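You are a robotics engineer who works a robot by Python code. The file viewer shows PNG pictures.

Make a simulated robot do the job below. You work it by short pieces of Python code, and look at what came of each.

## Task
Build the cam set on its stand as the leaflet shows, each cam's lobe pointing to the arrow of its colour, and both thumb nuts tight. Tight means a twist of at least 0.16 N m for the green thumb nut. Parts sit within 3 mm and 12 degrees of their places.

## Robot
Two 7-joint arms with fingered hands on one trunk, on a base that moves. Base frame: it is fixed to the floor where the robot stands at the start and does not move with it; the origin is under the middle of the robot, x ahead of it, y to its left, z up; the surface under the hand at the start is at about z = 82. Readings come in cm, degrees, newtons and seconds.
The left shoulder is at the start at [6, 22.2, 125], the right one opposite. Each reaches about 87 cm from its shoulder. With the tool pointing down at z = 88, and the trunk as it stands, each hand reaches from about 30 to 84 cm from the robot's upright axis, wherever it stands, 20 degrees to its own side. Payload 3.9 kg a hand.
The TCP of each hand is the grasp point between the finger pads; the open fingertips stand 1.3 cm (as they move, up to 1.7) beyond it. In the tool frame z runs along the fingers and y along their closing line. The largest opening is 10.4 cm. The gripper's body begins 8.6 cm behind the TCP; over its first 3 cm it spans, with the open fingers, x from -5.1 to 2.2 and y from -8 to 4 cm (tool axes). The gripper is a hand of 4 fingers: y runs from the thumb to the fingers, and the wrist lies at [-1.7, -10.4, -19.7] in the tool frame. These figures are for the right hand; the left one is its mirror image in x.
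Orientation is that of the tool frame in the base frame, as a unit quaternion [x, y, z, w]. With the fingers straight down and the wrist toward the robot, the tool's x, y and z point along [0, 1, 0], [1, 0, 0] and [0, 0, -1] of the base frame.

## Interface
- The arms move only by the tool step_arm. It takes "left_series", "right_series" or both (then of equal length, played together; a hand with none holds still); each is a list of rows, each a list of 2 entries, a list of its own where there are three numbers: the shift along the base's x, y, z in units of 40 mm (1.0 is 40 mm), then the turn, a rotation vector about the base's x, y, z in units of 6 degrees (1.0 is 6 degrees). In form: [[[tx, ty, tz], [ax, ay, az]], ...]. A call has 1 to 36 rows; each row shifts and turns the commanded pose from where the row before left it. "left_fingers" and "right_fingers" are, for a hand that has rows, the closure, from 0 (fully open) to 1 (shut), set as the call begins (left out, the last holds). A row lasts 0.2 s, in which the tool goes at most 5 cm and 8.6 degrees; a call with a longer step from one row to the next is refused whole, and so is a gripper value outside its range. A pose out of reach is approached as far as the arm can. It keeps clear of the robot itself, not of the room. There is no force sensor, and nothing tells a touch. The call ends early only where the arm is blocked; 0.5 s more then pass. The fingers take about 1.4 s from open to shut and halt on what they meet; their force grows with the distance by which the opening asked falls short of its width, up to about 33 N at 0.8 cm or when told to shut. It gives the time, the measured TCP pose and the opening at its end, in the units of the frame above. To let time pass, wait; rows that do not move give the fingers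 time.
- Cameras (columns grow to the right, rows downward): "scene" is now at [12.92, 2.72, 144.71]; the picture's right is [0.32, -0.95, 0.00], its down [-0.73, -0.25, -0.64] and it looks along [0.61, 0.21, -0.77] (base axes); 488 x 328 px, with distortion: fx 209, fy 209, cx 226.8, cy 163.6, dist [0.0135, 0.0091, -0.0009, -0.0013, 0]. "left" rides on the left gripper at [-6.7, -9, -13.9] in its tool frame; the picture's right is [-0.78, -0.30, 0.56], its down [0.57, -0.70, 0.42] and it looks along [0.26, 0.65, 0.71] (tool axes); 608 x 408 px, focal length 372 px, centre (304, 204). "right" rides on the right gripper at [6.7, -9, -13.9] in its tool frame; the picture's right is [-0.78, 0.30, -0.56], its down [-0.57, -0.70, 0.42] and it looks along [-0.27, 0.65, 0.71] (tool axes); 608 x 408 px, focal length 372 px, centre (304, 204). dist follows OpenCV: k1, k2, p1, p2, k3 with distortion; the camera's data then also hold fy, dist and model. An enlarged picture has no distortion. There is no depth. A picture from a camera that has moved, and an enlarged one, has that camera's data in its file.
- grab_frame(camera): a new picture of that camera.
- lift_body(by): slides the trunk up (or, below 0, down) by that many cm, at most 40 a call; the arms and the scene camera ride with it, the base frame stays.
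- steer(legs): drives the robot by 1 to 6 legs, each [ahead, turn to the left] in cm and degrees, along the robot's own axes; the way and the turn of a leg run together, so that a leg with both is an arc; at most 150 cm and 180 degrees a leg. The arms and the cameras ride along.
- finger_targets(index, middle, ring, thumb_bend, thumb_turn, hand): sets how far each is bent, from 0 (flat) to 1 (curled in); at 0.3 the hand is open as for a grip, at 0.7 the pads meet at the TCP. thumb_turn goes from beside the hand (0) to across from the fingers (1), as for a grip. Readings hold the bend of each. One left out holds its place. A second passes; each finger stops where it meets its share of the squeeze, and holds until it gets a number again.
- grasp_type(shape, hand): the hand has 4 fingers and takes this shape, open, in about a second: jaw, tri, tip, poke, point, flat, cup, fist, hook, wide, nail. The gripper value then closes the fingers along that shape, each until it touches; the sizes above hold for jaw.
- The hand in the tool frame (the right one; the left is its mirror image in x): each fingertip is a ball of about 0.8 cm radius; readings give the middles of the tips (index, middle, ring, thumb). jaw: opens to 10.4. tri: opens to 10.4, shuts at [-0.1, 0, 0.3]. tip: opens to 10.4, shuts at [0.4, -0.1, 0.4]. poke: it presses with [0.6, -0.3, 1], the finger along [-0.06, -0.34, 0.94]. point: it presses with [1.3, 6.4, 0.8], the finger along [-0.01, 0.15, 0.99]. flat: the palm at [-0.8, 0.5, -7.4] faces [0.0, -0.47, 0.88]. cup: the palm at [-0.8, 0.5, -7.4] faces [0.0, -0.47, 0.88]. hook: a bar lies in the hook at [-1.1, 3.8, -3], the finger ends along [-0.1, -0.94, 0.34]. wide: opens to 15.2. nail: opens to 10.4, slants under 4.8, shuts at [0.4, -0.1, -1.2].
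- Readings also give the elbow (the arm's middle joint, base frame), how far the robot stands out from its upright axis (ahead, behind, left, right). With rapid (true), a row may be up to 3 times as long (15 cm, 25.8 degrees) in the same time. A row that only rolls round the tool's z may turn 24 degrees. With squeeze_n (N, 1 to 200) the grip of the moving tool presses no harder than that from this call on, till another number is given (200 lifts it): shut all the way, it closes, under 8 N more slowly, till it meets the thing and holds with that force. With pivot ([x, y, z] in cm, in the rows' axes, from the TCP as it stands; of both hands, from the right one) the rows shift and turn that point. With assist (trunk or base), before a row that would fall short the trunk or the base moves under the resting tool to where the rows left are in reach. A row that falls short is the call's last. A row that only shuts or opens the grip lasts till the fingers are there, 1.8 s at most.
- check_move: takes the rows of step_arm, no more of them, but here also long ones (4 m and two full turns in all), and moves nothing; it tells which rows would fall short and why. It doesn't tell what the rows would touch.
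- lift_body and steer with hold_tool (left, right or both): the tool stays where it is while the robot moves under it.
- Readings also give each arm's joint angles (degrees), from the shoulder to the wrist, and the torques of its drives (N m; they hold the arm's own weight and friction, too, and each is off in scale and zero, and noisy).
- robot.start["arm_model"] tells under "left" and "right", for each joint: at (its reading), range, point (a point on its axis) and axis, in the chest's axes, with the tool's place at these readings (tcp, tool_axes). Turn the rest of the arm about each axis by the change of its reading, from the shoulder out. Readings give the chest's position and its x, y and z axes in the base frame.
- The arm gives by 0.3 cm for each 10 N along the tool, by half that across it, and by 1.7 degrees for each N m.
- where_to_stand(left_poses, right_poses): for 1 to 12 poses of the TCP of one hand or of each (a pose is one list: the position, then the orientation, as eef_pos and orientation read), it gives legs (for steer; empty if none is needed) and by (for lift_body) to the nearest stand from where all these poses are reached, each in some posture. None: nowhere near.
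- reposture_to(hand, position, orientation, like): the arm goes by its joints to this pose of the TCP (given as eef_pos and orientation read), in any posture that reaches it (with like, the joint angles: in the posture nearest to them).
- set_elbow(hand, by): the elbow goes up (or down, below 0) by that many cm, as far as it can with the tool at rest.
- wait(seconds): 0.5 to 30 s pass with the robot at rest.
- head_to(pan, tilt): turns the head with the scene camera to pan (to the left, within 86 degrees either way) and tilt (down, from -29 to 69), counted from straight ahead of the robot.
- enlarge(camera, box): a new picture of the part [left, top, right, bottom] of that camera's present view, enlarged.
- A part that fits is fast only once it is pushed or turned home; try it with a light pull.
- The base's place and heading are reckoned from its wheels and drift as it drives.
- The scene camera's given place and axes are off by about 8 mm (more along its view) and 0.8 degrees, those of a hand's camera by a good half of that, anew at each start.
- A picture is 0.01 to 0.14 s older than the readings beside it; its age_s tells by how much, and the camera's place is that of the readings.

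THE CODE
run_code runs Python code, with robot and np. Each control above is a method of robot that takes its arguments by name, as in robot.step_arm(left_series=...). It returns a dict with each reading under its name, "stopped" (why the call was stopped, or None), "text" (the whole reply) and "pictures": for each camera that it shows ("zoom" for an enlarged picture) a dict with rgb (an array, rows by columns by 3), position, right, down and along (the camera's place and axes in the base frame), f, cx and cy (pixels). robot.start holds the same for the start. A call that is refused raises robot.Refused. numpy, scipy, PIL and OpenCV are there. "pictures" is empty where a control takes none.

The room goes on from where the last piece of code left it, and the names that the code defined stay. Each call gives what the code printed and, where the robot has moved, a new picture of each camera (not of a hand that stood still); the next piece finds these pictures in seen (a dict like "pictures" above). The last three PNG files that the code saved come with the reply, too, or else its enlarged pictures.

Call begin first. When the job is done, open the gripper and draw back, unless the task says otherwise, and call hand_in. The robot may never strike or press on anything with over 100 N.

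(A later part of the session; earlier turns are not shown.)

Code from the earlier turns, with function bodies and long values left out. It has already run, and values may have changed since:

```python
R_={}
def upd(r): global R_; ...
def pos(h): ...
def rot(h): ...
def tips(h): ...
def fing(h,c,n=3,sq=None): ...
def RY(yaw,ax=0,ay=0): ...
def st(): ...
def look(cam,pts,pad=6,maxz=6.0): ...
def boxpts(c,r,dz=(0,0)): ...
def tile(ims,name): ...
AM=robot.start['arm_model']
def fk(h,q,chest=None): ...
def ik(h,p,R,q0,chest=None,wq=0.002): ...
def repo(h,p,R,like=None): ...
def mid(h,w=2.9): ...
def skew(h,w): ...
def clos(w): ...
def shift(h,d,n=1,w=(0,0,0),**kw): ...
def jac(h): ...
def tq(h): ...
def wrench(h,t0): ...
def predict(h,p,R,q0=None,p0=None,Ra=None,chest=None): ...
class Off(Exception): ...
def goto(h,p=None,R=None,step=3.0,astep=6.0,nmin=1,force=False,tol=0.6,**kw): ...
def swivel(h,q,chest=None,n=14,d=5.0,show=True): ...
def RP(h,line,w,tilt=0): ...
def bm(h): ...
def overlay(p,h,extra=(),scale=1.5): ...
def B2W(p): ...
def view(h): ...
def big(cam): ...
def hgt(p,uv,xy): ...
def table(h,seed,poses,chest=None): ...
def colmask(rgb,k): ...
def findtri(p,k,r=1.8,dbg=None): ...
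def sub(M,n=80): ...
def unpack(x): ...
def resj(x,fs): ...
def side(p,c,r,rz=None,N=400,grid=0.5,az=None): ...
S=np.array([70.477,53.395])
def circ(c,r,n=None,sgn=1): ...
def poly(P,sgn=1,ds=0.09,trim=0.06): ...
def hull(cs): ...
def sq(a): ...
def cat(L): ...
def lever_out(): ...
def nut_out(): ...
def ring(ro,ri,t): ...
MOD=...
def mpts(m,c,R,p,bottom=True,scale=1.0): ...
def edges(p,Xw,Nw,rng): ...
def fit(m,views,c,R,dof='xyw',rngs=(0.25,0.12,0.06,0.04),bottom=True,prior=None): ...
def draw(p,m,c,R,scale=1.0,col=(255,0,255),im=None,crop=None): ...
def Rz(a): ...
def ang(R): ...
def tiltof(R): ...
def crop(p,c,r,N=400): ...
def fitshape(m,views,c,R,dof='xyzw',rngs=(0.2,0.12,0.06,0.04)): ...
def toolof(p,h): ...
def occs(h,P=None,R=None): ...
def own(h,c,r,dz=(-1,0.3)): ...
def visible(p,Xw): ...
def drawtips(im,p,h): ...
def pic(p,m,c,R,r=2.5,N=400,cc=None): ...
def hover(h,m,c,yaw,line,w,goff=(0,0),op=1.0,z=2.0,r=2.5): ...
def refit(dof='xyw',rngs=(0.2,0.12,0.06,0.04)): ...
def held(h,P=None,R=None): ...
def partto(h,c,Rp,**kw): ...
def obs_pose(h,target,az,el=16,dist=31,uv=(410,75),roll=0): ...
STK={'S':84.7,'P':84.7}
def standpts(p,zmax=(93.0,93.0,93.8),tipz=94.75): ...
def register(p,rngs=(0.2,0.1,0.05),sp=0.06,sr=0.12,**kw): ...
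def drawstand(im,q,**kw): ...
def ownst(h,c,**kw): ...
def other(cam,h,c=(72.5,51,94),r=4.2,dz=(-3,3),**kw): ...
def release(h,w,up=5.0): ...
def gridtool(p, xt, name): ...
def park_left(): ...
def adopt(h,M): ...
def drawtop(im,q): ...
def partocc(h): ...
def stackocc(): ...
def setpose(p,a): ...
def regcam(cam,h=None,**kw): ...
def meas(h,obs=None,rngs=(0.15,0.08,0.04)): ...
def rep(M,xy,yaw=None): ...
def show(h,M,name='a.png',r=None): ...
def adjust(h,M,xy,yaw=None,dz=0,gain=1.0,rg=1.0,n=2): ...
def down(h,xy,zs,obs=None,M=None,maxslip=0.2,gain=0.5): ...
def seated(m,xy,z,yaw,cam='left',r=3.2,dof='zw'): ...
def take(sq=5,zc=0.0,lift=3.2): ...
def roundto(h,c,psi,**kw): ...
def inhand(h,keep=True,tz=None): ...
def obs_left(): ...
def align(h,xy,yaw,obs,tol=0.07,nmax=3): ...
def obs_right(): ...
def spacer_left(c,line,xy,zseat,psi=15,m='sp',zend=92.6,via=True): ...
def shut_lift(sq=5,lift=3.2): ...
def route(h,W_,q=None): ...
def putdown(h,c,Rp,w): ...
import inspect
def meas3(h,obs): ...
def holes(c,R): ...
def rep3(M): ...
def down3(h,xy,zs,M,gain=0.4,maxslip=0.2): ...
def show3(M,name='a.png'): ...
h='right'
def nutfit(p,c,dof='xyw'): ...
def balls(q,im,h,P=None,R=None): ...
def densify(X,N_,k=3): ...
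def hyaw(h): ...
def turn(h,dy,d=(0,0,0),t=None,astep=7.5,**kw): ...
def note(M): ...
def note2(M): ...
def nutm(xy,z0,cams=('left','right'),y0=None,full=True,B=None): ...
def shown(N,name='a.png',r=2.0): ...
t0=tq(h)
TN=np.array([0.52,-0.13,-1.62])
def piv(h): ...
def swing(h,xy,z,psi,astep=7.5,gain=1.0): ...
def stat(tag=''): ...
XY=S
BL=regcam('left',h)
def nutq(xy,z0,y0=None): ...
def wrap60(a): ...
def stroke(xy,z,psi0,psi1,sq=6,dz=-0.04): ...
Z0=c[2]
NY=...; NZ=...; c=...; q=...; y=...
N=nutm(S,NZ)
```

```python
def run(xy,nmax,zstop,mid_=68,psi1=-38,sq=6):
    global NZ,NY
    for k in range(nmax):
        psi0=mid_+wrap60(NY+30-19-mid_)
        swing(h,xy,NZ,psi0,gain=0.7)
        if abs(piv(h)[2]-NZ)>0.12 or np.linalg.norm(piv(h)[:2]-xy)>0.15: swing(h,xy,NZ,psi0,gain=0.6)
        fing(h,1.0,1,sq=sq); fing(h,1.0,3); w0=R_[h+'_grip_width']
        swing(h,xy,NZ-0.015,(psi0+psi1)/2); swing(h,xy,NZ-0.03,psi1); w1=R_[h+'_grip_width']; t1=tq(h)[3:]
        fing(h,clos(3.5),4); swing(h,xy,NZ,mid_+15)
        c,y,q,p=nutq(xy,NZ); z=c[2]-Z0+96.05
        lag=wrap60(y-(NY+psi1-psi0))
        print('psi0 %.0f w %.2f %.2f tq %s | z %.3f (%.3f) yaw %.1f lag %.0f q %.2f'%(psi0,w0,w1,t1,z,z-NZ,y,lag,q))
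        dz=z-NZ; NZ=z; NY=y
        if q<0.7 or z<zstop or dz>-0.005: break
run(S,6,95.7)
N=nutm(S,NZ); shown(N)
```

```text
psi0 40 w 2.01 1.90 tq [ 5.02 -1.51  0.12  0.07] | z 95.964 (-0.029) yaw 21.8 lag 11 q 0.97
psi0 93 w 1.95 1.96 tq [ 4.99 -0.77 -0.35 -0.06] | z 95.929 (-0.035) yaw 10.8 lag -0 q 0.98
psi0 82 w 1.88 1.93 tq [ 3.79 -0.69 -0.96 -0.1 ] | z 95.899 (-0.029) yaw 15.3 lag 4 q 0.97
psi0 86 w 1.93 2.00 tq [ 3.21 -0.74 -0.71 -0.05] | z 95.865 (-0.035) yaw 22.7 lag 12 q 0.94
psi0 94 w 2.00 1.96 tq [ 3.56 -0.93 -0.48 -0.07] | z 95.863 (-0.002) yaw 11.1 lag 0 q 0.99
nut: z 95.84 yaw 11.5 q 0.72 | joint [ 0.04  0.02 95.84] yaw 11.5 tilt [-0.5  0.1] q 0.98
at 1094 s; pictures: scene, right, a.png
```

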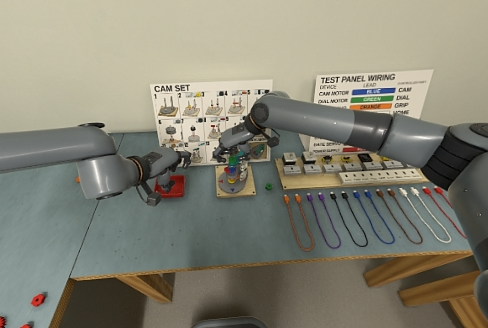

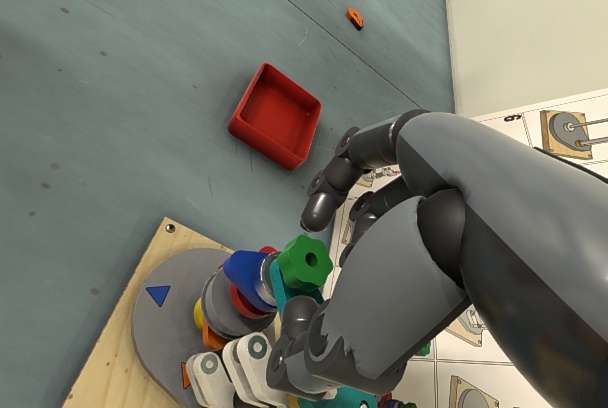

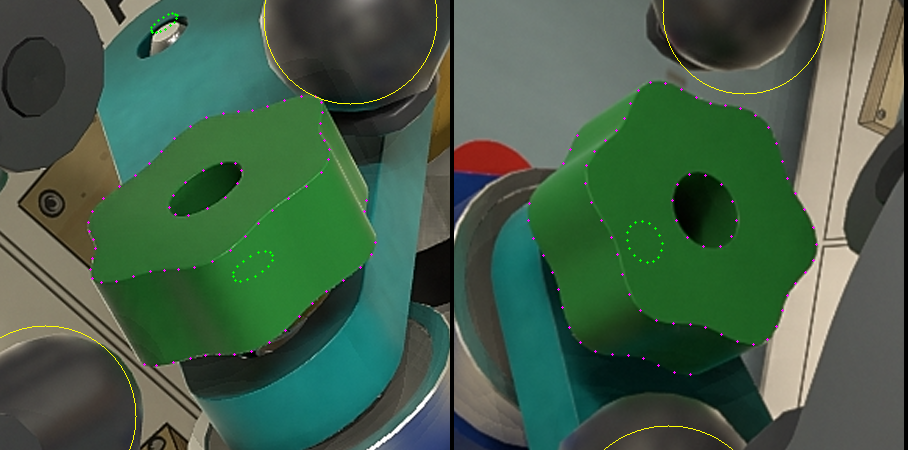

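```python
st(); print(AM['right']['range'])
q=np.array(R_['right_joint angles'])
for yaw in (95,60,30,0,-38):
    R=RY(yaw); P=np.r_[S,95.8]-R.apply(TN); q,mg,ez,e=predict('right',P,R,q0=q); print(yaw,q.round(0),round(mg),round(ez),round(e,2))
```

```text
left [63.51 69.12 97.97] yaw -28.6 z [ 0.208 -0.17  -0.963] w 3.96 nail q [74.4, 82.6, -87.6, 123.5, -138.8, 27.1, -118.0] elbow [35.65, 104.85, 130.28]
right [71.24 53.35 94.3 ] yaw 83.1 z [ 0.  0. -1.] w 3.52 nail q [66.1, 50.2, -70.6, 93.2, 101.1, -50.5, -36.2] elbow [45.32, 20.16, 121.23]
t 1093.8 base [12.26, 58.0, 0.3] chest [12.52, 57.54, 125.28]
[[-66.0, 170.0], [-23.0, 147.0], [-147.0, 147.0], [2.0, 144.0], [-164.0, 164.0], [-115.0, 115.0], [-172.0, 172.0]]
95 [ 66.  46. -68.  86. 108. -59. -52.] 54 121 0.0
60 [ 67.  56. -79. 104.  76. -39.   5.] 40 121 0.0
30 [ 61.  55. -77. 111.  42. -50.  54.] 33 120 0.0
0 [ 58.  47. -75. 111.  30. -74.  84.] 33 117 0.0
-38 [  58.   33.  -72.  102.   31. -102.  114.] 13 114 0.0
at 1094 s; pictures: none, as the robot has not moved
```

```python
def elb():
    ez=R_[h+'_elbow'][2]
    if ez>120:
        shift(h,[0,0,2.0],2); upd(robot.set_elbow(hand=h,by=float(114-ez))); print('elbow',ez,'->',R_[h+'_elbow'],np.round(R_[h+'_joint angles']))
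        swing(h,XY,NZ+2.0,hyaw(h)); swing(h,XY,NZ+0.6,hyaw(h))
def run(xy,nmax,zstop,mid_=68,psi1=-38,sq=6):
    global NZ,NY
    for k in range(nmax):
        elb()
        psi0=mid_+wrap60(NY+30-19-mid_)
        swing(h,xy,NZ,psi0,gain=0.7)
        if abs(piv(h)[2]-NZ)>0.12 or np.linalg.norm(piv(h)[:2]-xy)>0.15: swing(h,xy,NZ,psi0,gain=0.6)
        fing(h,1.0,1,sq=sq); fing(h,1.0,3); w0=R_[h+'_grip_width']
        swing(h,xy,NZ-0.015,(psi0+psi1)/2); swing(h,xy,NZ-0.03,psi1); w1=R_[h+'_grip_width']; t1=tq(h)[3:]
        fing(h,clos(3.5),4); swing(h,xy,NZ,mid_+15)
        c,y,q,p=nutq(xy,NZ); z=c[2]-Z0+96.05
        lag=wrap60(y-(NY+psi1-psi0))
        print('psi0 %.0f w %.2f %.2f tq %s | z %.3f (%.3f) yaw %.1f lag %.0f q %.2f'%(psi0,w0,w1,t1,z,z-NZ,y,lag,q))
        NZ=z; NY=y
        if q<0.7 or z<zstop or abs(lag)>22: break
print([k for k in R_ if 'elbow' in k])
run(S,5,95.68)
N=nutm(S,NZ); shown(N)
```

```text
['left_elbow', 'right_elbow']
elbow 121.23 -> [43.99, 20.89, 115.79] [ 54.  44. -51.  94.  88. -64. -34.]
psi0 82 w 1.88 1.88 tq [ 4.54 -1.16 -0.79 -0.04] | z 95.819 (-0.043) yaw 17.1 lag 6 q 0.95
psi0 88 w 2.13 1.85 tq [ 6.27 -1.14  0.33  0.09] | z 95.791 (-0.028) yaw 28.7 lag 18 q 0.99
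psi0 40 w 1.90 1.91 tq [ 5.21 -0.68 -0.11 -0.05] | z 95.767 (-0.024) yaw 17.0 lag 6 q 0.98
psi0 88 w 1.95 1.93 tq [ 4.54 -0.7  -0.45 -0.05] | z 95.736 (-0.031) yaw 25.9 lag 15 q 0.95
psi0 97 w 1.85 1.87 tq [ 4.03 -0.9  -0.29 -0.02] | z 95.709 (-0.027) yaw 12.1 lag 1 q 0.99
nut: z 95.70 yaw 12.5 q 0.73 | joint [-0.05  0.01 95.71] yaw 12.5 tilt [0.9 0.5] q 0.85
at 1163 s; pictures: scene, right, a.png
```

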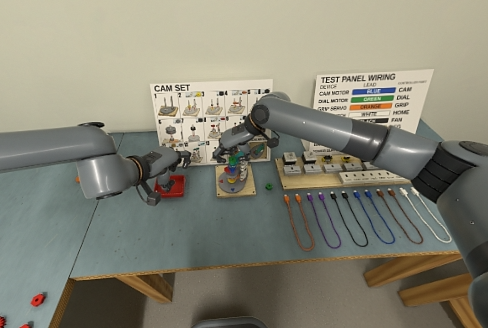

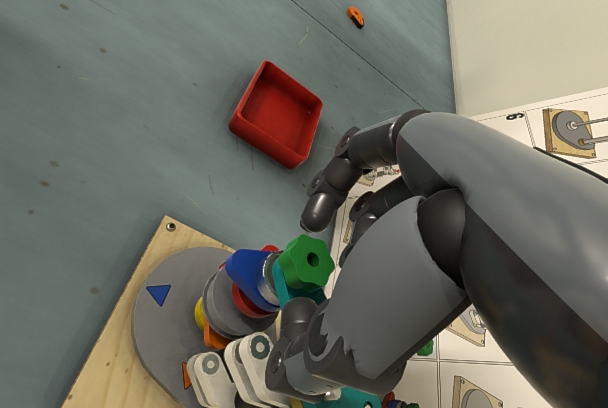

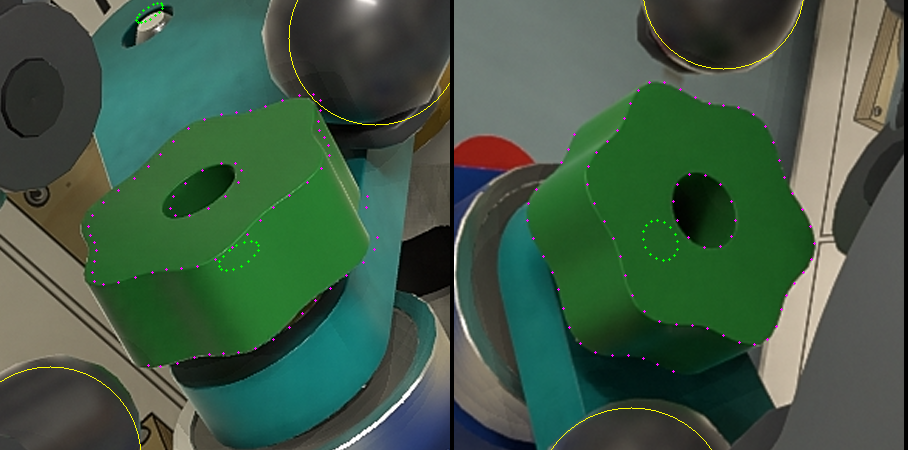

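```python
run(S,3,95.5)
N=nutm(S,NZ); shown(N)
```

```text
psi0 83 w 1.84 1.86 tq [ 5.33 -0.52 -0.15 -0.13] | z 95.674 (-0.034) yaw 16.1 lag 5 q 0.99
psi0 87 w 2.00 1.83 tq [ 4.36 -0.97 -0.36 -0.03] | z 95.641 (-0.033) yaw 27.2 lag 16 q 0.99
psi0 38 w 1.87 1.85 tq [ 3.85 -1.39 -0.66  0.01] | z 95.621 (-0.020) yaw 16.8 lag 6 q 0.98
nut: z 95.58 yaw 16.4 q 0.95 | joint [ 0.04  0.05 95.6 ] yaw 16.8 tilt [-0.8  0.1] q 0.80
at 1203 s; pictures: scene, a.png
```

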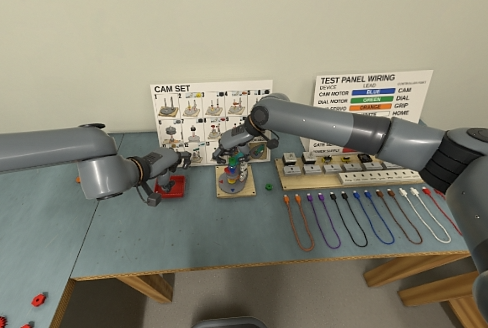

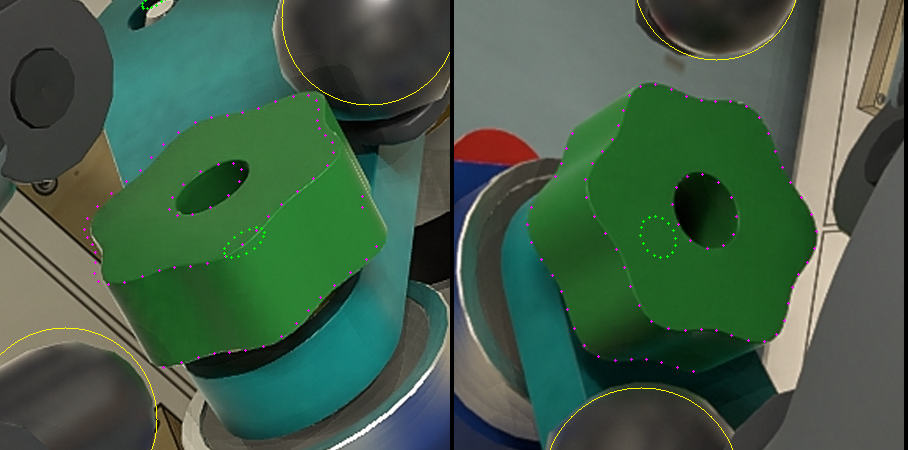

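```python
def nuty(xy,z,y0):
    po=own(h,[*xy,z],1.9,(-1.2,.3))
    c,R,q,n=max((fit('nut',[po],[*xy,z],Rz(y0+d),'xyw',rngs=(0.3,0.2,0.12,0.06,0.04)) for d in (-8,4,16)),key=lambda r:r[2]*r[3])
    y=y0+((ang(R)-y0+180)%360-180); y=y0+4+wrap60(y-y0-4)
    return y,q,c,po,R
def mstroke(xy,sq,step=15,psi1=-38,mid_=68,maxlag=14,psi0=None,back=True):
    global NY
    elb(); psi0=mid_+wrap60(NY+30-19-mid_) if psi0 is None else psi0
    swing(h,xy,NZ,psi0,gain=0.7)
    if abs(piv(h)[2]-NZ)>0.1 or np.linalg.norm(piv(h)[:2]-xy)>0.12: swing(h,xy,NZ,psi0,gain=0.6)
    y0,q,c,po,R=nuty(xy,NZ,NY-4); print('open  hy %.1f nut %.1f q %.2f'%(hyaw(h),y0,q),'tq',tq(h)[3:])
    fing(h,1.0,1,sq=sq); fing(h,1.0,4)
    y,q,c,po,R=nuty(xy,NZ,y0-4); h0=hyaw(h); ys=y; print('shut  hy %.1f nut %.1f q %.2f w %.2f'%(h0,y,q,R_[h+'_grip_width']),'tq',tq(h)[3:]); lag=0
    while hyaw(h)-psi1>4:
        hp=hyaw(h); swing(h,xy,NZ,max(psi1,hp-step),gain=0.5,astep=5)
        y,q,c,po,R=nuty(xy,NZ,y+hyaw(h)-hp); lag=(y-ys)-(hyaw(h)-h0)
        print('hy %.1f nut %.1f lag %.1f q %.2f w %.2f'%(hyaw(h),y,lag,q,R_[h+'_grip_width']),'tq',tq(h)[3:],'tips',tips(h)[[0,3],0])
        if lag>maxlag or q<0.6: break
    NY=y%60
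    return lag,pic(po,'nut',c,R,2.4,450)
lag,im=mstroke(S,6); tile([im],'a.png')
```

```text
elbow 120.6 -> [43.9, 20.9, 114.9] [ 53.  44. -51.  95.  87. -64. -33.]
open  hy 87.8 nut 17.0 q 0.99 tq [ 3.86 -0.35  0.58  0.05]
shut  hy 87.7 nut 16.9 q 0.94 w 1.99 tq [ 3.99 -0.29  0.65 -0.01]
hy 72.9 nut 11.3 lag 9.3 q 0.96 w 1.99 tq [ 3.21 -0.63  0.58 -0.03] tips [ 0.88 -0.07]
hy 57.8 nut -0.6 lag 12.3 q 0.95 w 1.94 tq [ 3.49 -0.96  0.31  0.01] tips [ 0.88 -0.05]
hy 43.0 nut -16.1 lag 11.8 q 0.93 w 1.92 tq [ 4.33 -1.02  0.73 -0.02] tips [0.88 0.  ]
hy 28.0 nut -29.8 lag 13.0 q 0.93 w 2.13 tq [ 4.85 -0.99  0.25  0.06] tips [0.91 0.13]
hy 12.9 nut -42.1 lag 15.8 q 0.92 w 1.92 tq [ 4.26 -0.91 -0.17 -0.1 ] tips [0.91 0.03]
at 1217 s; pictures: scene, right, a.png
```

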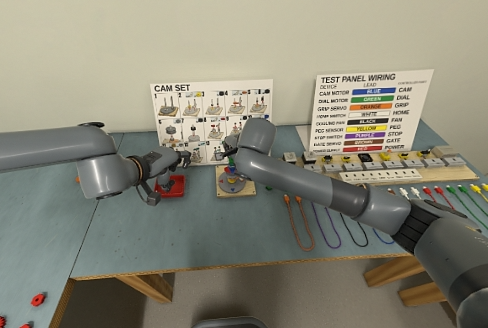

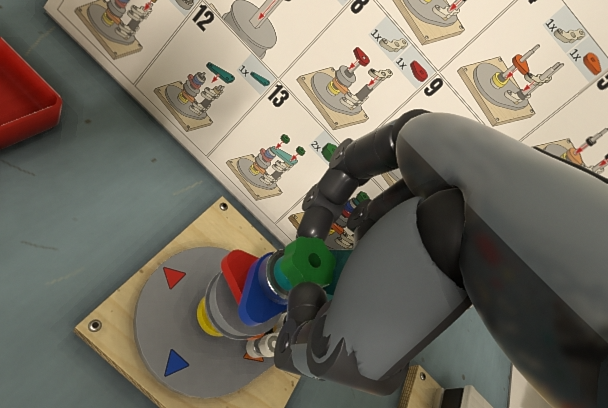

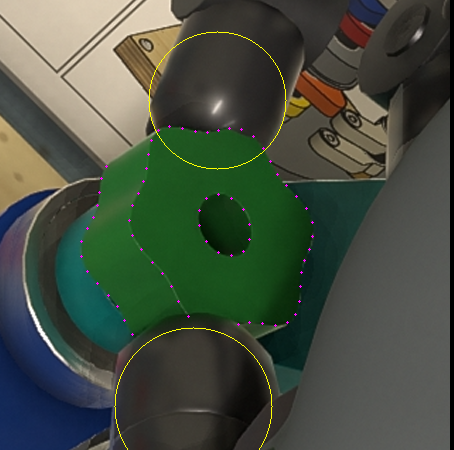

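```python
TR=dict(y=-42.1)
def mturn(xy,step,psi1,stall=0.35,nstall=1):
    global NY
    y=TR['y']; ns=0
    while hyaw(h)-psi1>3:
        hp=hyaw(h); yp=y; swing(h,xy,NZ,max(psi1,hp-step),gain=0.5,astep=5)
        y,q,c,po,R=nuty(xy,NZ,y+(hyaw(h)-hp)*0.8)
        print('hy %.1f nut %.1f d %.1f rel %.1f q %.2f w %.2f'%(hyaw(h),y,y-yp,(y+30-hyaw(h))%60,q,R_[h+'_grip_width']),'tq',tq(h)[3:],'tips',tips(h)[[0,3],0])
        if (y-yp)/(hyaw(h)-hp)<stall: ns+=1
        if ns>=nstall or q<0.6: break
    TR['y']=y; NY=y%60
    return pic(po,'nut',c,R,2.4,450)
im=mturn(S,12,-38); tile([im],'a.png'); c,y,q,p=nutq(S,NZ); print(c[2]-Z0+96.05,y,q)
```

```text
hy 1.0 nut -54.0 d -11.9 rel 35.0 q 0.95 w 1.92 tq [ 5.37 -0.87  0.09  0.03] tips [0.91 0.03]
hy -11.0 nut -65.8 d -11.8 rel 35.1 q 0.95 w 1.92 tq [ 5.72 -0.83 -0.09 -0.09] tips [0.91 0.13]
hy -23.1 nut -78.3 d -12.5 rel 34.8 q 0.97 w 1.92 tq [ 5.64 -0.73 -0.38 -0.07] tips [0.91 0.13]
hy -35.0 nut -89.3 d -11.0 rel 35.7 q 0.95 w 1.91 tq [ 5.76 -1.46 -0.48 -0.01] tips [0.91 0.13]
hy -38.0 nut -92.3 d -3.1 rel 35.7 q 0.99 w 1.91 tq [ 6.57 -1.25 -0.3  -0.05] tips [0.91 0.13]
95.58869057577051 27.83677078055675 0.9074074074074074
at 1221 s; pictures: scene, right, a.png
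```

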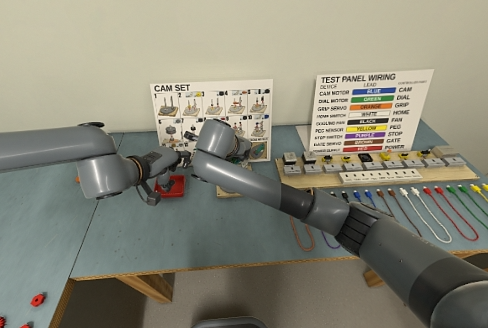

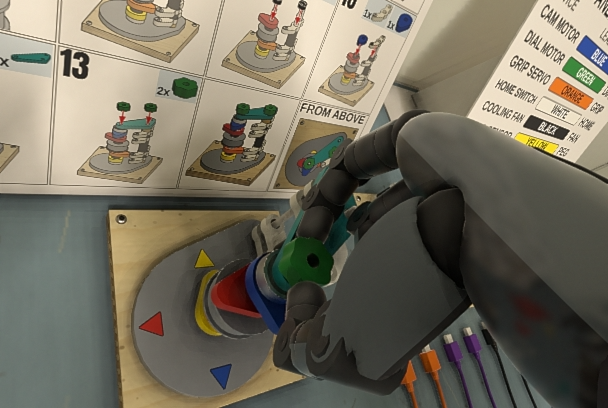

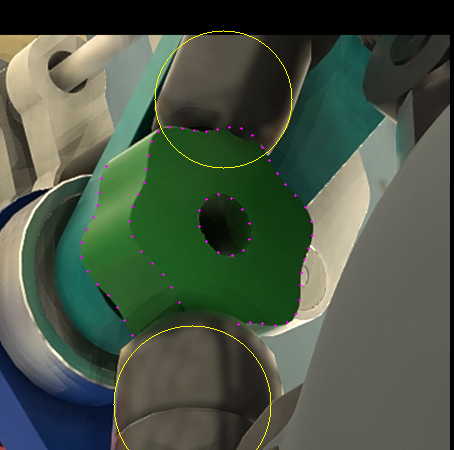

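```python
def regrip(xy,sq,rel=25,mid_=66,dzg=0.0):
    global NY
    fing(h,clos(3.5),4); elb(); psi0=mid_+wrap60(NY+30-rel-mid_)
    swing(h,xy,NZ+dzg,psi0); swing(h,xy,NZ+dzg,psi0,gain=0.6)
    y0,q,c,po,R=nuty(xy,NZ,NY-4); print('open  hy %.1f nut %.1f q %.2f'%(hyaw(h),y0,q),'tq',tq(h)[3:],'piv',(piv(h)-np.r_[xy,0]).round(2))
    fing(h,1.0,1,sq=sq); fing(h,1.0,4)
    y,q,c,po,R=nuty(xy,NZ,y0-4); TR['y']=y; print('shut  hy %.1f nut %.1f q %.2f w %.2f'%(hyaw(h),y,q,R_[h+'_grip_width']),'tq',tq(h)[3:],tips(h)[[0,3]].tolist())
NZ=95.59
regrip(S,6); im=mturn(S,15,-38); tile([im],'a.png'); c,y,q,p=nutq(S,NZ); print(c[2]-Z0+96.05,y,q)
```

```text
open  hy 92.6 nut 27.7 q 1.00 tq [ 4.2  -0.29  0.52  0.08] piv [-0.06  0.09 95.54]
shut  hy 92.6 nut 27.6 q 0.96 w 2.03 tq [ 3.38 -0.42  0.43 -0.01] [[0.9, 1.63, -1.24], [0.1, -2.03, -1.25]]
hy 77.5 nut 18.0 d -9.6 rel 30.5 q 0.97 w 2.03 tq [ 3.07 -0.82  0.34 -0.03] tips [0.9 0.1]
hy 62.5 nut 3.1 d -14.9 rel 30.6 q 0.94 w 2.06 tq [ 3.29 -0.99  0.54  0.01] tips [0.89 0.06]
hy 47.5 nut -8.9 d -12.0 rel 33.6 q 0.96 w 2.06 tq [ 3.34 -0.83  0.24 -0.04] tips [0.85 0.06]
hy 32.3 nut -19.3 d -10.4 rel 38.5 q 0.93 w 2.10 tq [ 4.89 -0.95  0.43 -0.03] tips [ 0.89 -0.03]
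hy 17.4 nut -24.5 d -5.3 rel 48.0 q 0.96 w 2.00 tq [ 4.12 -1.18  0.12 -0.04] tips [ 0.94 -0.03]
hy 2.3 nut -37.7 d -13.1 rel 50.1 q 0.92 w 1.92 tq [ 6.03 -0.95  0.36 -0.02] tips [ 0.94 -0.03]
hy -12.5 nut -49.9 d -12.2 rel 52.7 q 0.93 w 1.94 tq [ 5.98 -0.99  0.03 -0.03] tips [ 0.93 -0.02]
hy -27.6 nut -64.7 d -14.8 rel 52.9 q 0.95 w 1.88 tq [ 6.23 -1.1  -0.05 -0.03] tips [ 0.92 -0.02]
hy -37.9 nut -74.7 d -10.1 rel 53.2 q 0.96 w 1.88 tq [ 6.45 -1.01 -0.18 -0.06] tips [0.92 0.05]
95.56622877958856 45.362016970459244 0.9722222222222222
at 1239 s; pictures: scene, a.png
```

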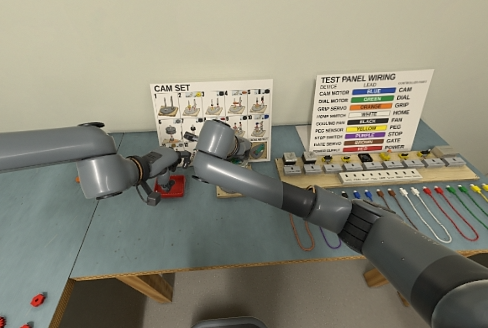

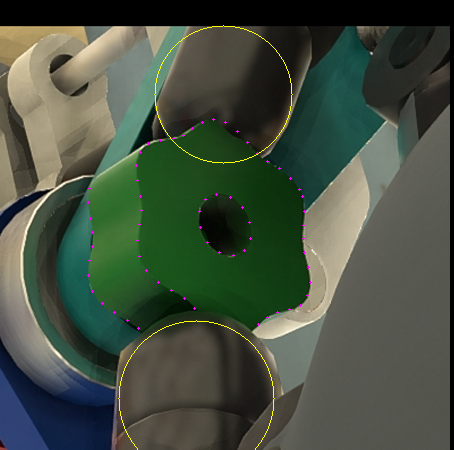

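```python
TN=np.array([0.52,-0.13,-1.55]); NZ=95.56
regrip(S,10); im=mturn(S,15,-38); tile([im],'a.png'); c,y,q,p=nutq(S,NZ); print(c[2]-Z0+96.05,y,q)
```

```text
open  hy 50.0 nut 45.8 q 0.96 tq [ 4.09 -0.93  0.68  0.05] piv [ 0.07 -0.12 95.58]
shut  hy 49.9 nut 45.9 q 0.96 w 1.94 tq [ 4.09 -0.78  0.59  0.01] [[0.85, 1.46, -1.17], [0.0, -1.92, -1.4]]
hy 35.2 nut 40.7 d -5.2 rel 35.5 q 0.90 w 1.76 tq [ 5.8  -0.74  1.05  0.11] tips [ 0.81 -0.14]
hy 20.4 nut 28.6 d -12.1 rel 38.3 q 0.91 w 1.76 tq [ 6.16 -1.18  0.64  0.16] tips [ 0.81 -0.14]
hy 5.2 nut 15.2 d -13.5 rel 40.0 q 0.96 w 1.83 tq [ 5.46 -1.33  0.29  0.03] tips [ 0.84 -0.14]
hy -9.8 nut 0.6 d -14.5 rel 40.5 q 0.96 w 1.82 tq [ 6.3  -1.17  0.12  0.05] tips [ 0.84 -0.05]
hy -24.8 nut -12.7 d -13.3 rel 42.2 q 0.95 w 1.80 tq [ 7.04 -1.63 -0.24  0.09] tips [ 0.84 -0.05]
hy -37.5 nut -23.1 d -10.4 rel 44.5 q 0.98 w 1.81 tq [ 6.38 -1.26 -0.15  0.1 ] tips [ 0.84 -0.05]
95.55920981651316 37.45711300142584 0.873015873015873
at 1253 s; pictures: scene, a.png
```

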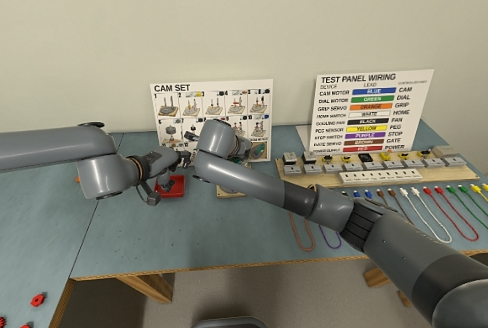

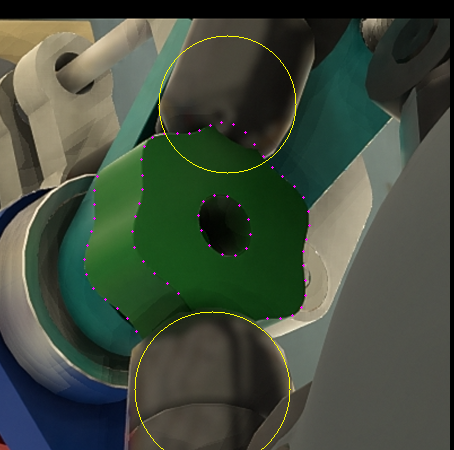

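```python
def tqs(n=6):
    L=[]
    for k in range(n): upd(robot.wait(seconds=0.5)); L.append(tq(h))
    return np.array(L)
A=tqs(); print(A); print(tips(h)[[0,3]],R_[h+'_grip_width'],hyaw(h))
fing(h,clos(3.5),4); B_=tqs(); print(B_); print(tips(h)[[0,3]],hyaw(h))
print(np.linalg.lstsq(jac(h).T,-(A.mean(0)-B_.mean(0)),rcond=None)[0])
```

```text
[[15.61  0.07  6.84  6.46 -1.28 -0.29  0.05]
 [15.45 -0.04  6.82  6.64 -1.31 -0.32  0.08]
 [15.73 -0.08  6.74  6.59 -1.32 -0.32  0.08]
 [15.7  -0.34  6.82  6.23 -1.31 -0.33  0.11]
 [15.67 -0.33  6.91  6.53 -1.34 -0.35  0.08]
 [15.48 -0.2   6.77  6.49 -1.33 -0.33  0.08]]
[[ 0.84  1.51 -1.2 ]
 [-0.05 -1.78 -1.33]] 1.81 -37.5359383931349
[[15.43  0.28  6.56  5.56 -1.3   0.01  0.04]
 [15.7   0.1   6.87  5.91 -1.28  0.02  0.01]
 [15.48  0.05  6.78  5.79 -1.28  0.04  0.07]
 [15.45 -0.13  6.78  5.7  -1.29  0.02  0.03]
 [15.39  0.01  6.72  5.66 -1.29  0.    0.02]
 [15.33  0.13  6.7   5.59 -1.29  0.01  0.01]]
[[ 0.96  2.54 -1.15]
 [ 0.03 -2.73 -1.37]] -37.79227979836543
[ 3.25379402  0.83541115 -1.97661739 -0.14492651  0.17860721  0.00731241]
at 1261 s; pictures: scene, right
```

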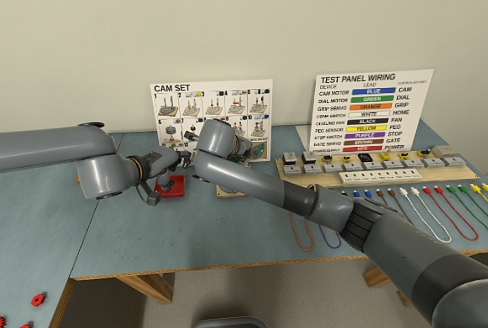

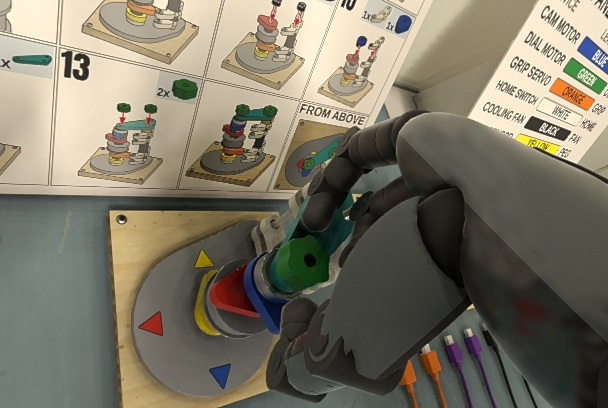

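```python
SIG=np.array([0.15,0.15,0.08,0.13,0.025,0.02,0.022])
def twist(dt,n=6):
    """twist that the hand puts on the nut (clockwise positive), from a change of the joint torques"""
    P,T,pts,ax=fk(h,R_[h+'_joint angles']); C=P+T.apply([0.5,-0.15,-1.25])
    J=np.vstack([np.cross(ax,(C-pts)/100).T,ax.T]).T
    sg=np.sqrt(SIG**2*2/n+np.array([.25,.25,.15,.15,.02,.02,.005])**2+(0.05*dt)**2)
    ly=T.apply([0.26,0.97,0]); A_=np.vstack([J/sg[:,None],np.r_[0,0,0,ly]/0.02]); b_=np.r_[dt/sg,0]
    w=np.linalg.lstsq(A_,b_,rcond=None)[0]; cov=np.linalg.inv(A_.T@A_)
    return -w[5],np.sqrt(cov[5,5]),w
P,T,pts,ax=fk(h,R_[h+'_joint angles']); print(T.inv().apply(ax[6]).round(3),T.inv().apply(pts[6]-P).round(2))
print(twist(A.mean(0)-B_.mean(0)))
regrip(S,20); im=mturn(S,10,-38,stall=0.4); tile([im],'a.png'); c,y,q,p=nutq(S,NZ); print(c[2]-Z0+96.05,y,q)
```

```text
[0.    0.602 0.799] [ -1.68  -7.14 -15.26]
(np.float64(0.12746535517443547), np.float64(0.021162521891248443), array([-2.6312835 , -0.09978833,  1.93697102, -0.0115724 , -0.03090889,
       -0.12746536]))
open  hy 42.1 nut 38.0 q 0.92 tq [ 4.16 -0.88  0.65  0.01] piv [-0.01 -0.02 95.64]
shut  hy 42.0 nut 38.1 q 0.91 w 1.82 tq [ 3.95 -0.72  0.03 -0.08] [[0.94, 1.52, -1.14], [0.01, -1.94, -1.43]]
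hy 32.5 nut 36.8 d -1.2 rel 34.3 q 0.91 w 1.74 tq [ 3.33 -1.38 -0.45  0.  ] tips [ 0.96 -0.24]
95.55401627052092 35.9852313340173 0.9776119402985075
at 1268 s; pictures: scene, right, a.png
```

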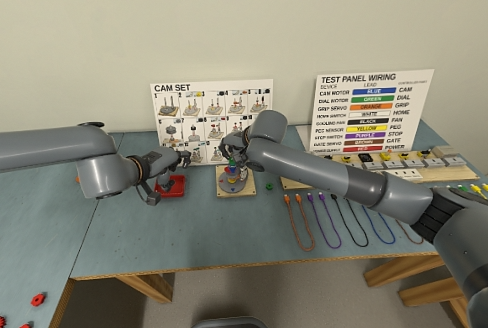

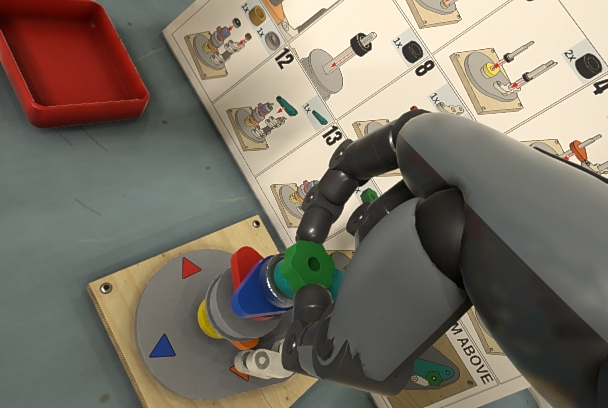

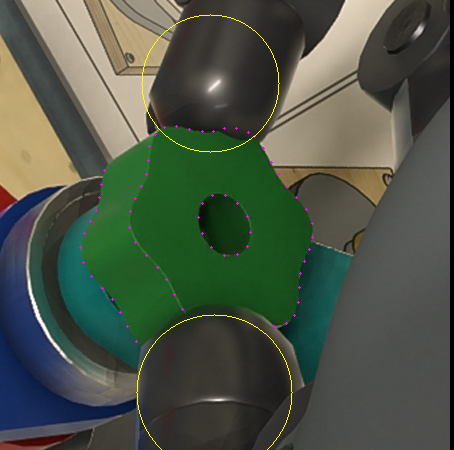

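```python
im=mturn(S,8,-10,stall=0.3,nstall=3); tile([im],'a.png'); c,y,q,p=nutq(S,NZ); print(c[2]-Z0+96.05,y,q); stat()
```

```text
hy 24.7 nut 32.1 d -4.8 rel 37.4 q 0.96 w 1.74 tq [ 3.36 -1.36 -0.37 -0.01] tips [ 0.93 -0.24]
hy 16.4 nut 24.6 d -7.5 rel 38.1 q 0.93 w 1.72 tq [ 3.56 -1.78 -0.59  0.04] tips [ 0.93 -0.24]
hy 8.8 nut 15.2 d -9.3 rel 36.5 q 0.89 w 1.72 tq [ 4.07 -1.38 -1.01 -0.03] tips [0.9  0.01]
hy 1.0 nut 7.7 d -7.5 rel 36.7 q 0.92 w 1.71 tq [ 4.42 -1.29 -0.81  0.  ] tips [0.9  0.01]
hy -7.5 nut 7.3 d -0.4 rel 44.9 q 0.93 w 1.71 tq [ 6.19 -0.81  0.03  0.04] tips [0.8  0.04]
95.56595507406826 6.961446959559069 0.9461538461538461
 hy -7.5 piv [-0.04 -0.43 95.59] tilt [0.  0.3] w 1.71 tips [[0.8, 1.36, -1.18], [0.04, -1.76, -1.42]] tq [ 6.19 -0.81  0.03  0.04]
at 1272 s; pictures: scene, right, a.png
```

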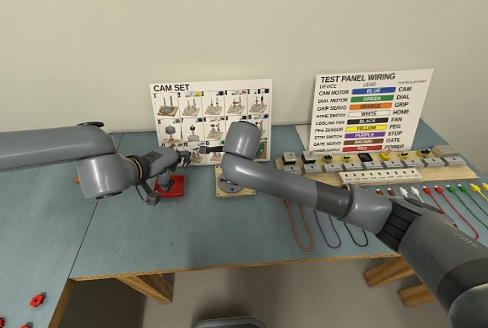

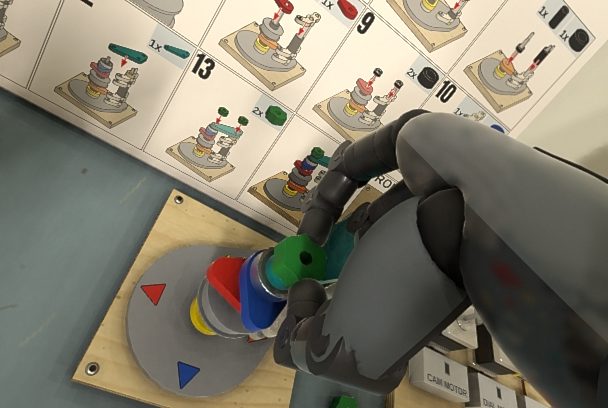

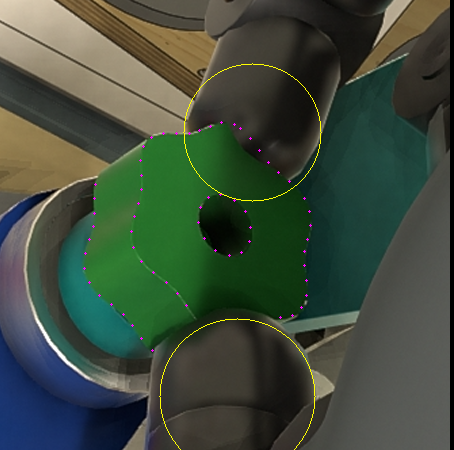

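```python
def relmeas(n=6):
    A=tqs(n); fing(h,clos(3.5),4); B_=tqs(n); t,s,w=twist(A.mean(0)-B_.mean(0),n)
    print('TWIST %.3f +- %.3f'%(t,s),'F',w[:3].round(1),'M',w[3:].round(3),'dt',(A.mean(0)-B_.mean(0)).round(2)); return t
relmeas(); stat('open'); c,y,q,p=nutq(S,NZ); print(c[2]-Z0+96.05,y,q); NY=y
pz=look('left',boxpts([*S,94.6],2.2,(-2,1.5))); tile([pz],'a.png')
```

```text
TWIST 0.060 +- 0.021 F [-2.4  2.   0.8] M [ 0.006 -0.043 -0.06 ] dt [ 0.11 -1.38 -0.49  1.27  0.31  0.27  0.07]
open hy -7.9 piv [-0.05 -0.3  95.61] tilt [0. 0.] w 3.54 tips [[0.91, 2.4, -1.23], [0.07, -2.65, -1.3]] tq [ 5.59 -1.27  0.25  0.02]
95.54261182299669 7.50099855556461 0.9801324503311258
at 1280 s; pictures: scene, right, a.png
```

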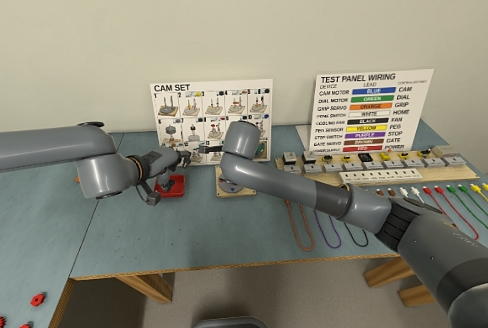

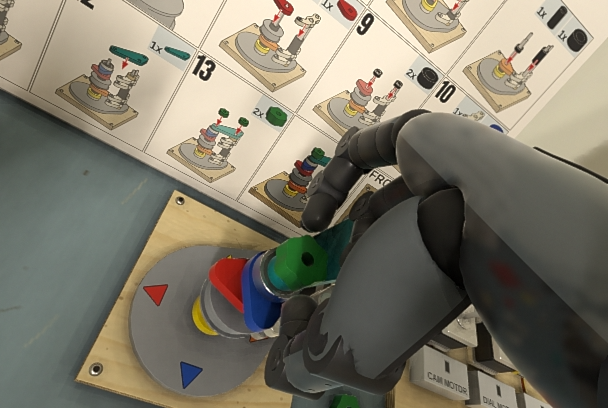

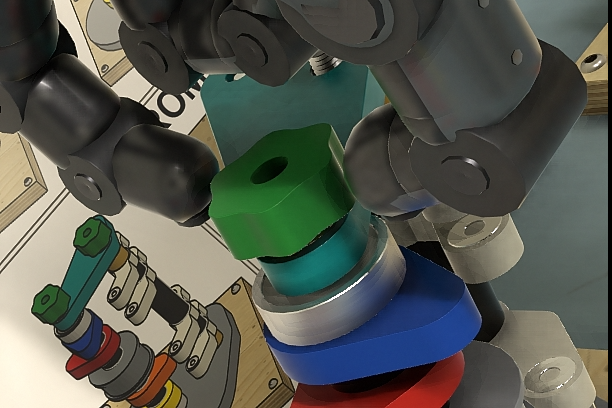

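```python
NZ=95.54
def mturn(xy,step,psi1,stall=0.35,nstall=1,gain=0.3):
    global NY
    y=TR['y']; ns=0; k=0
    while hyaw(h)-psi1>3:
        hp=hyaw(h); yp=y; swing(h,xy,NZ,max(psi1,hp-step),gain=gain,astep=5); k+=1
        y,q,c,po,R=nuty(xy,NZ,y+(hyaw(h)-hp)*0.7)
        off=po['R'].inv().apply(c-po['P'])-TN
        print('hy %.1f nut %.1f d %.1f rel %.1f q %.2f w %.2f'%(hyaw(h),y,y-yp,(y+30-hyaw(h))%60,q,R_[h+'_grip_width']),'tq',tq(h)[3:],'tips',tips(h)[[0,3],0],'off',off[:2].round(2),'z %.2f'%piv(h)[2])
        if k>1 and (y-yp)/(hyaw(h)-hp)<stall: ns+=1
        if ns>=nstall or q<0.6: break
    TR['y']=y; NY=y%60
    return pic(po,'nut',c,R,2.4,450)
regrip(S,20,rel=20); im=mturn(S,15,-20,stall=0.4,nstall=1); tile([im],'a.png'); relmeas(); c,y,q,p=nutq(S,NZ); print(c[2]-Z0+96.05,y,q); NY=y
```

```text
open  hy 77.7 nut 7.4 q 0.97 tq [ 3.15 -0.46  0.66 -0.01] piv [-0.07  0.09 95.38]
shut  hy 77.7 nut 7.1 q 0.97 w 1.85 tq [ 2.71 -0.66  0.51 -0.03] [[0.94, 1.53, -1.19], [0.04, -1.83, -1.33]]
hy 62.9 nut 7.0 d -0.0 rel 34.1 q 0.93 w 1.73 tq [ 3.2  -0.91  0.41  0.03] tips [ 0.81 -0.21] off [ 0.02 -0.11] z 95.47
hy 47.8 nut 6.6 d -0.5 rel 48.8 q 0.97 w 1.58 tq [ 4.4  -0.87  0.    0.12] tips [ 0.86 -0.27] off [ 0.13 -0.1 ] z 95.47
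TWIST 0.190 +- 0.024 F [-3.8 -2.4  2.2] M [ 0.016 -0.01  -0.19 ] dt [-0.24  0.8  -0.02  0.57  0.23 -0.45  0.14]
95.54025621673615 6.8164714467534395 0.9803921568627451
at 1297 s; pictures: scene, right, a.png
```

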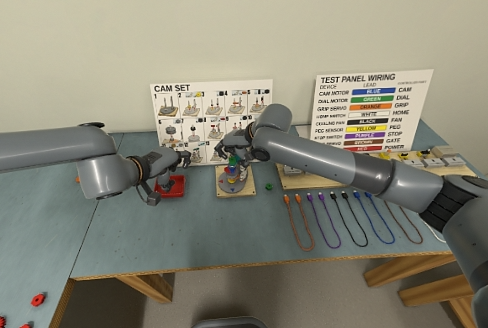

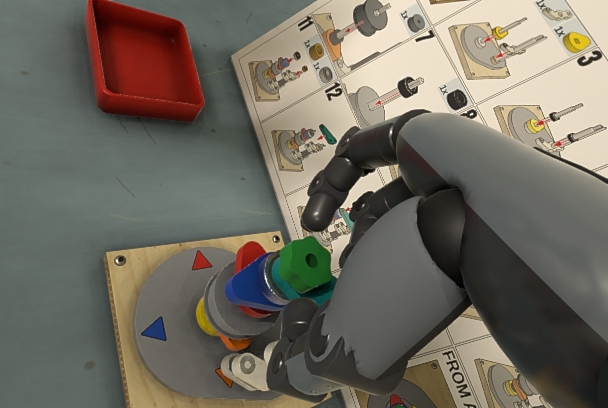

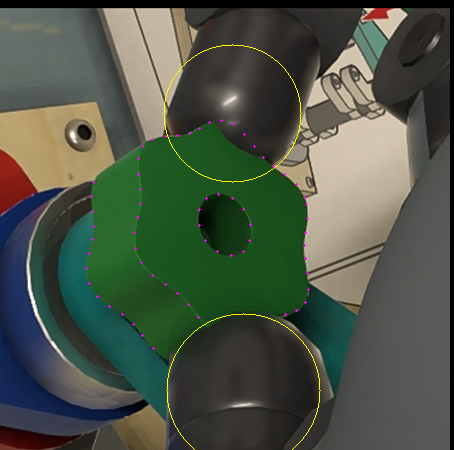

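```python
regrip(S,35,rel=15,dzg=0.03); im=mturn(S,10,hyaw(h)-50,stall=0.25,nstall=3); tile([im],'a.png'); relmeas(); c,y,q,p=nutq(S,NZ); print(c[2]-Z0+96.05,y,q); NY=y
```

```text
open  hy 81.9 nut 7.1 q 0.96 tq [ 3.36 -0.27  0.53  0.09] piv [ 0.11 -0.04 95.59]
shut  hy 81.5 nut 7.6 q 0.91 w 1.70 tq [ 2.42 -0.99  0.48 -0.13] [[0.95, 1.41, -1.2], [-0.08, -1.69, -1.38]]
hy 71.7 nut 6.9 d -0.7 rel 25.3 q 0.94 w 1.59 tq [ 1.1 -1.7  0.7 -0.1] tips [ 0.82 -0.33] off [-0.15  0.06] z 95.40
hy 62.2 nut 4.5 d -2.5 rel 32.2 q 0.96 w 1.55 tq [ 1.22 -1.84  0.75  0.08] tips [ 0.82 -0.45] off [-0.24  0.06] z 95.53
hy 51.9 nut -3.4 d -7.9 rel 34.7 q 0.98 w 1.51 tq [ 3.71 -0.84  0.14  0.06] tips [ 0.82 -0.15] off [ 0.23 -0.05] z 95.43
hy 42.2 nut -4.3 d -0.9 rel 43.5 q 0.86 w 1.43 tq [ 6.03 -0.59  0.19  0.18] tips [ 0.83 -0.21] off [0.28 0.04] z 95.55
hy 32.1 nut -9.2 d -4.9 rel 48.7 q 0.95 w 1.33 tq [ 6.65 -0.49  0.42  0.27] tips [ 0.83 -0.25] off [ 0.32 -0.1 ] z 95.52
TWIST 0.247 +- 0.026 F [-7.5  0.3  3.6] M [ 0.007 -0.007 -0.247] dt [ 0.05 -1.3  -0.5   2.66  0.78 -0.04  0.26]
95.53614190168264 46.29569385965872 0.9741935483870968
at 1314 s; pictures: scene, right, a.png
```

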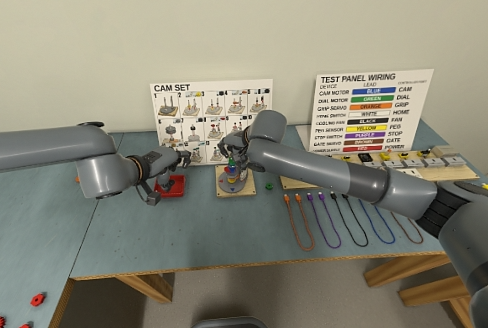

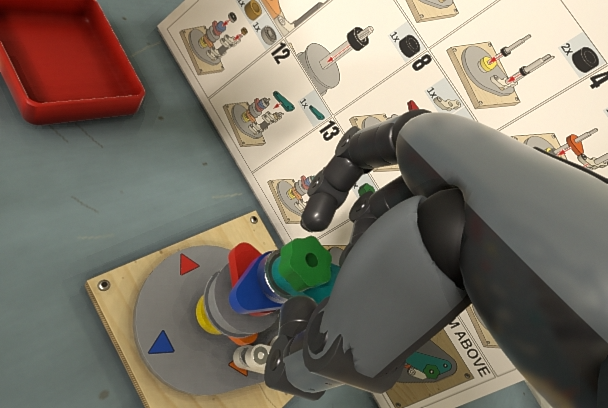

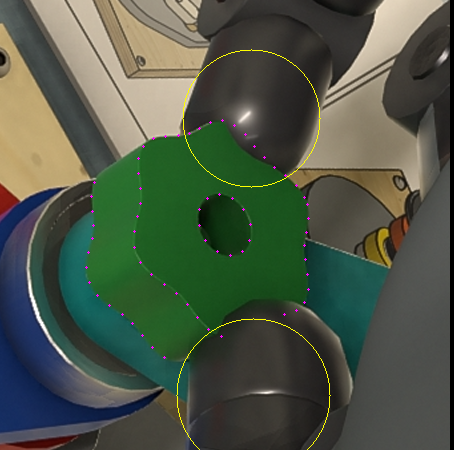

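```python
regrip(S,35,rel=15,dzg=0.0); im=mturn(S,14,hyaw(h)-42,stall=0.1,nstall=3,gain=0.0); tile([im],'a.png'); relmeas(); c,y,q,p=nutq(S,NZ); print(c[2]-Z0+96.05,y,q); NY=y
```

```text
open  hy 61.1 nut 46.6 q 0.93 tq [ 3.47 -0.65  0.67  0.02] piv [-0.09 -0.21 95.55]
shut  hy 60.9 nut 46.9 q 0.97 w 1.66 tq [ 2.54 -1.3   0.61 -0.1 ] [[0.93, 1.42, -1.2], [-0.14, -1.66, -1.38]]
hy 47.7 nut 45.9 d -0.9 rel 28.3 q 0.98 w 1.54 tq [ 2.12 -1.63  0.27  0.05] tips [ 0.78 -0.42] off [-0.24  0.09] z 95.42
hy 33.9 nut 37.7 d -8.2 rel 33.7 q 0.96 w 1.54 tq [ 1.38 -2.16 -0.08  0.13] tips [ 0.78 -0.56] off [-0.32  0.13] z 95.40
hy 20.0 nut 24.8 d -12.9 rel 34.8 q 0.95 w 1.51 tq [ 2.27 -2.   -0.35  0.2 ] tips [ 0.78 -0.42] off [-0.21 -0.05] z 95.58
TWIST 0.327 +- 0.024 F [ 1.4 -3.4  1.6] M [-0.04   0.065 -0.327] dt [ 0.37  2.43  1.37 -1.51 -0.54 -0.69  0.17]
95.53038434975011 18.44508641996254 0.9864864864864865
at 1331 s; pictures: scene, right, a.png
```

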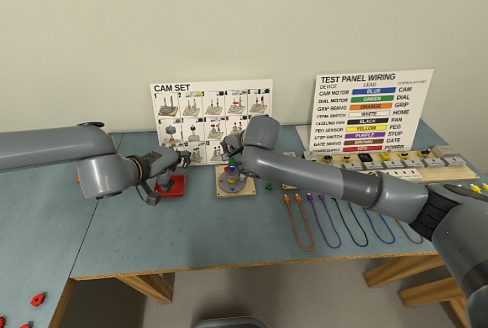

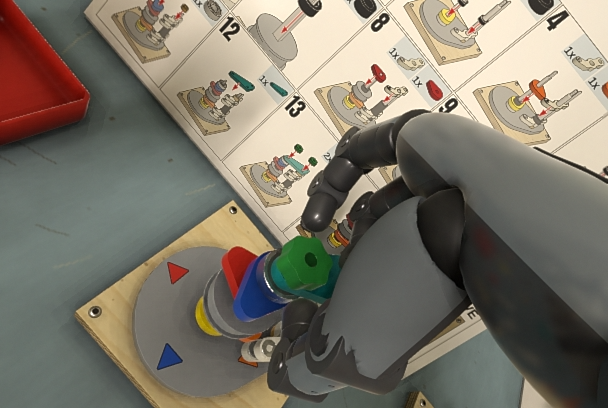

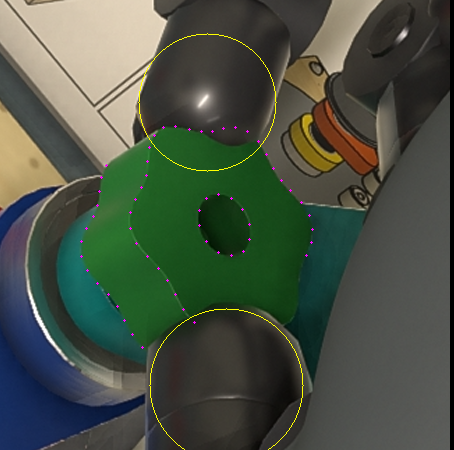

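```python
NUT1=dict(yaw=18.4,z=95.53)
MOD['nut']['H']=1.27
src=inspect.getsource(hover).replace("t=MOD[m]['t'];","t=MOD[m].get('H',MOD[m]['t']);"); exec(src)
STK['extra']=STK['extra']+[(np.r_[S,95.0],1.25)]
shift(h,[0,0,5],5); st()
route(h,[([68,46,101],70),([68,40.3,94],112),([68,40.3,81.6],112)])
goto(h,[68,46,101],RY(70)); goto(h,[68,40.3,94],RY(112))
im=hover(h,'nut',(67.96,40.31),-22.4,127.6,2.3,op=1.2,r=2.0,z=3.0); tile([im],'a.png')
```

```text
left [63.47 69.19 97.98] yaw -28.7 z [ 0.205 -0.169 -0.964] w 3.96 nail q [74.7, 82.8, -87.8, 123.5, -138.4, 27.1, -118.2] elbow [35.46, 104.76, 130.27]
right [70.77 52.82 98.92] yaw 19.2 z [ 0.  0. -1.] w 3.58 nail q [47.9, 46.8, -56.0, 114.1, 36.8, -71.9, 53.4] elbow [41.95, 19.0, 113.69]
t 1332.4 base [12.26, 58.0, 0.3] chest [12.62, 57.53, 125.11]
[68, 46, 101] 70 [ 49.  64. -47. 112.  89. -60. -18.] mg 27 ez 114 0.0
[68, 40.3, 94] 112 [ 51.  54. -48.  87. 108. -82. -76.] mg 33 ez 117 0.0
[68, 40.3, 81.6] 112 [ 46.  44. -54.  73. 102. -76. -88.] mg 34 ez 112 0.0
part [67.93 40.2  83.33] yaw -22.4 q 0.95 n 148 err [ 0.02 -0.17] open 3.58
at 1339 s; pictures: scene, right, a.png
```

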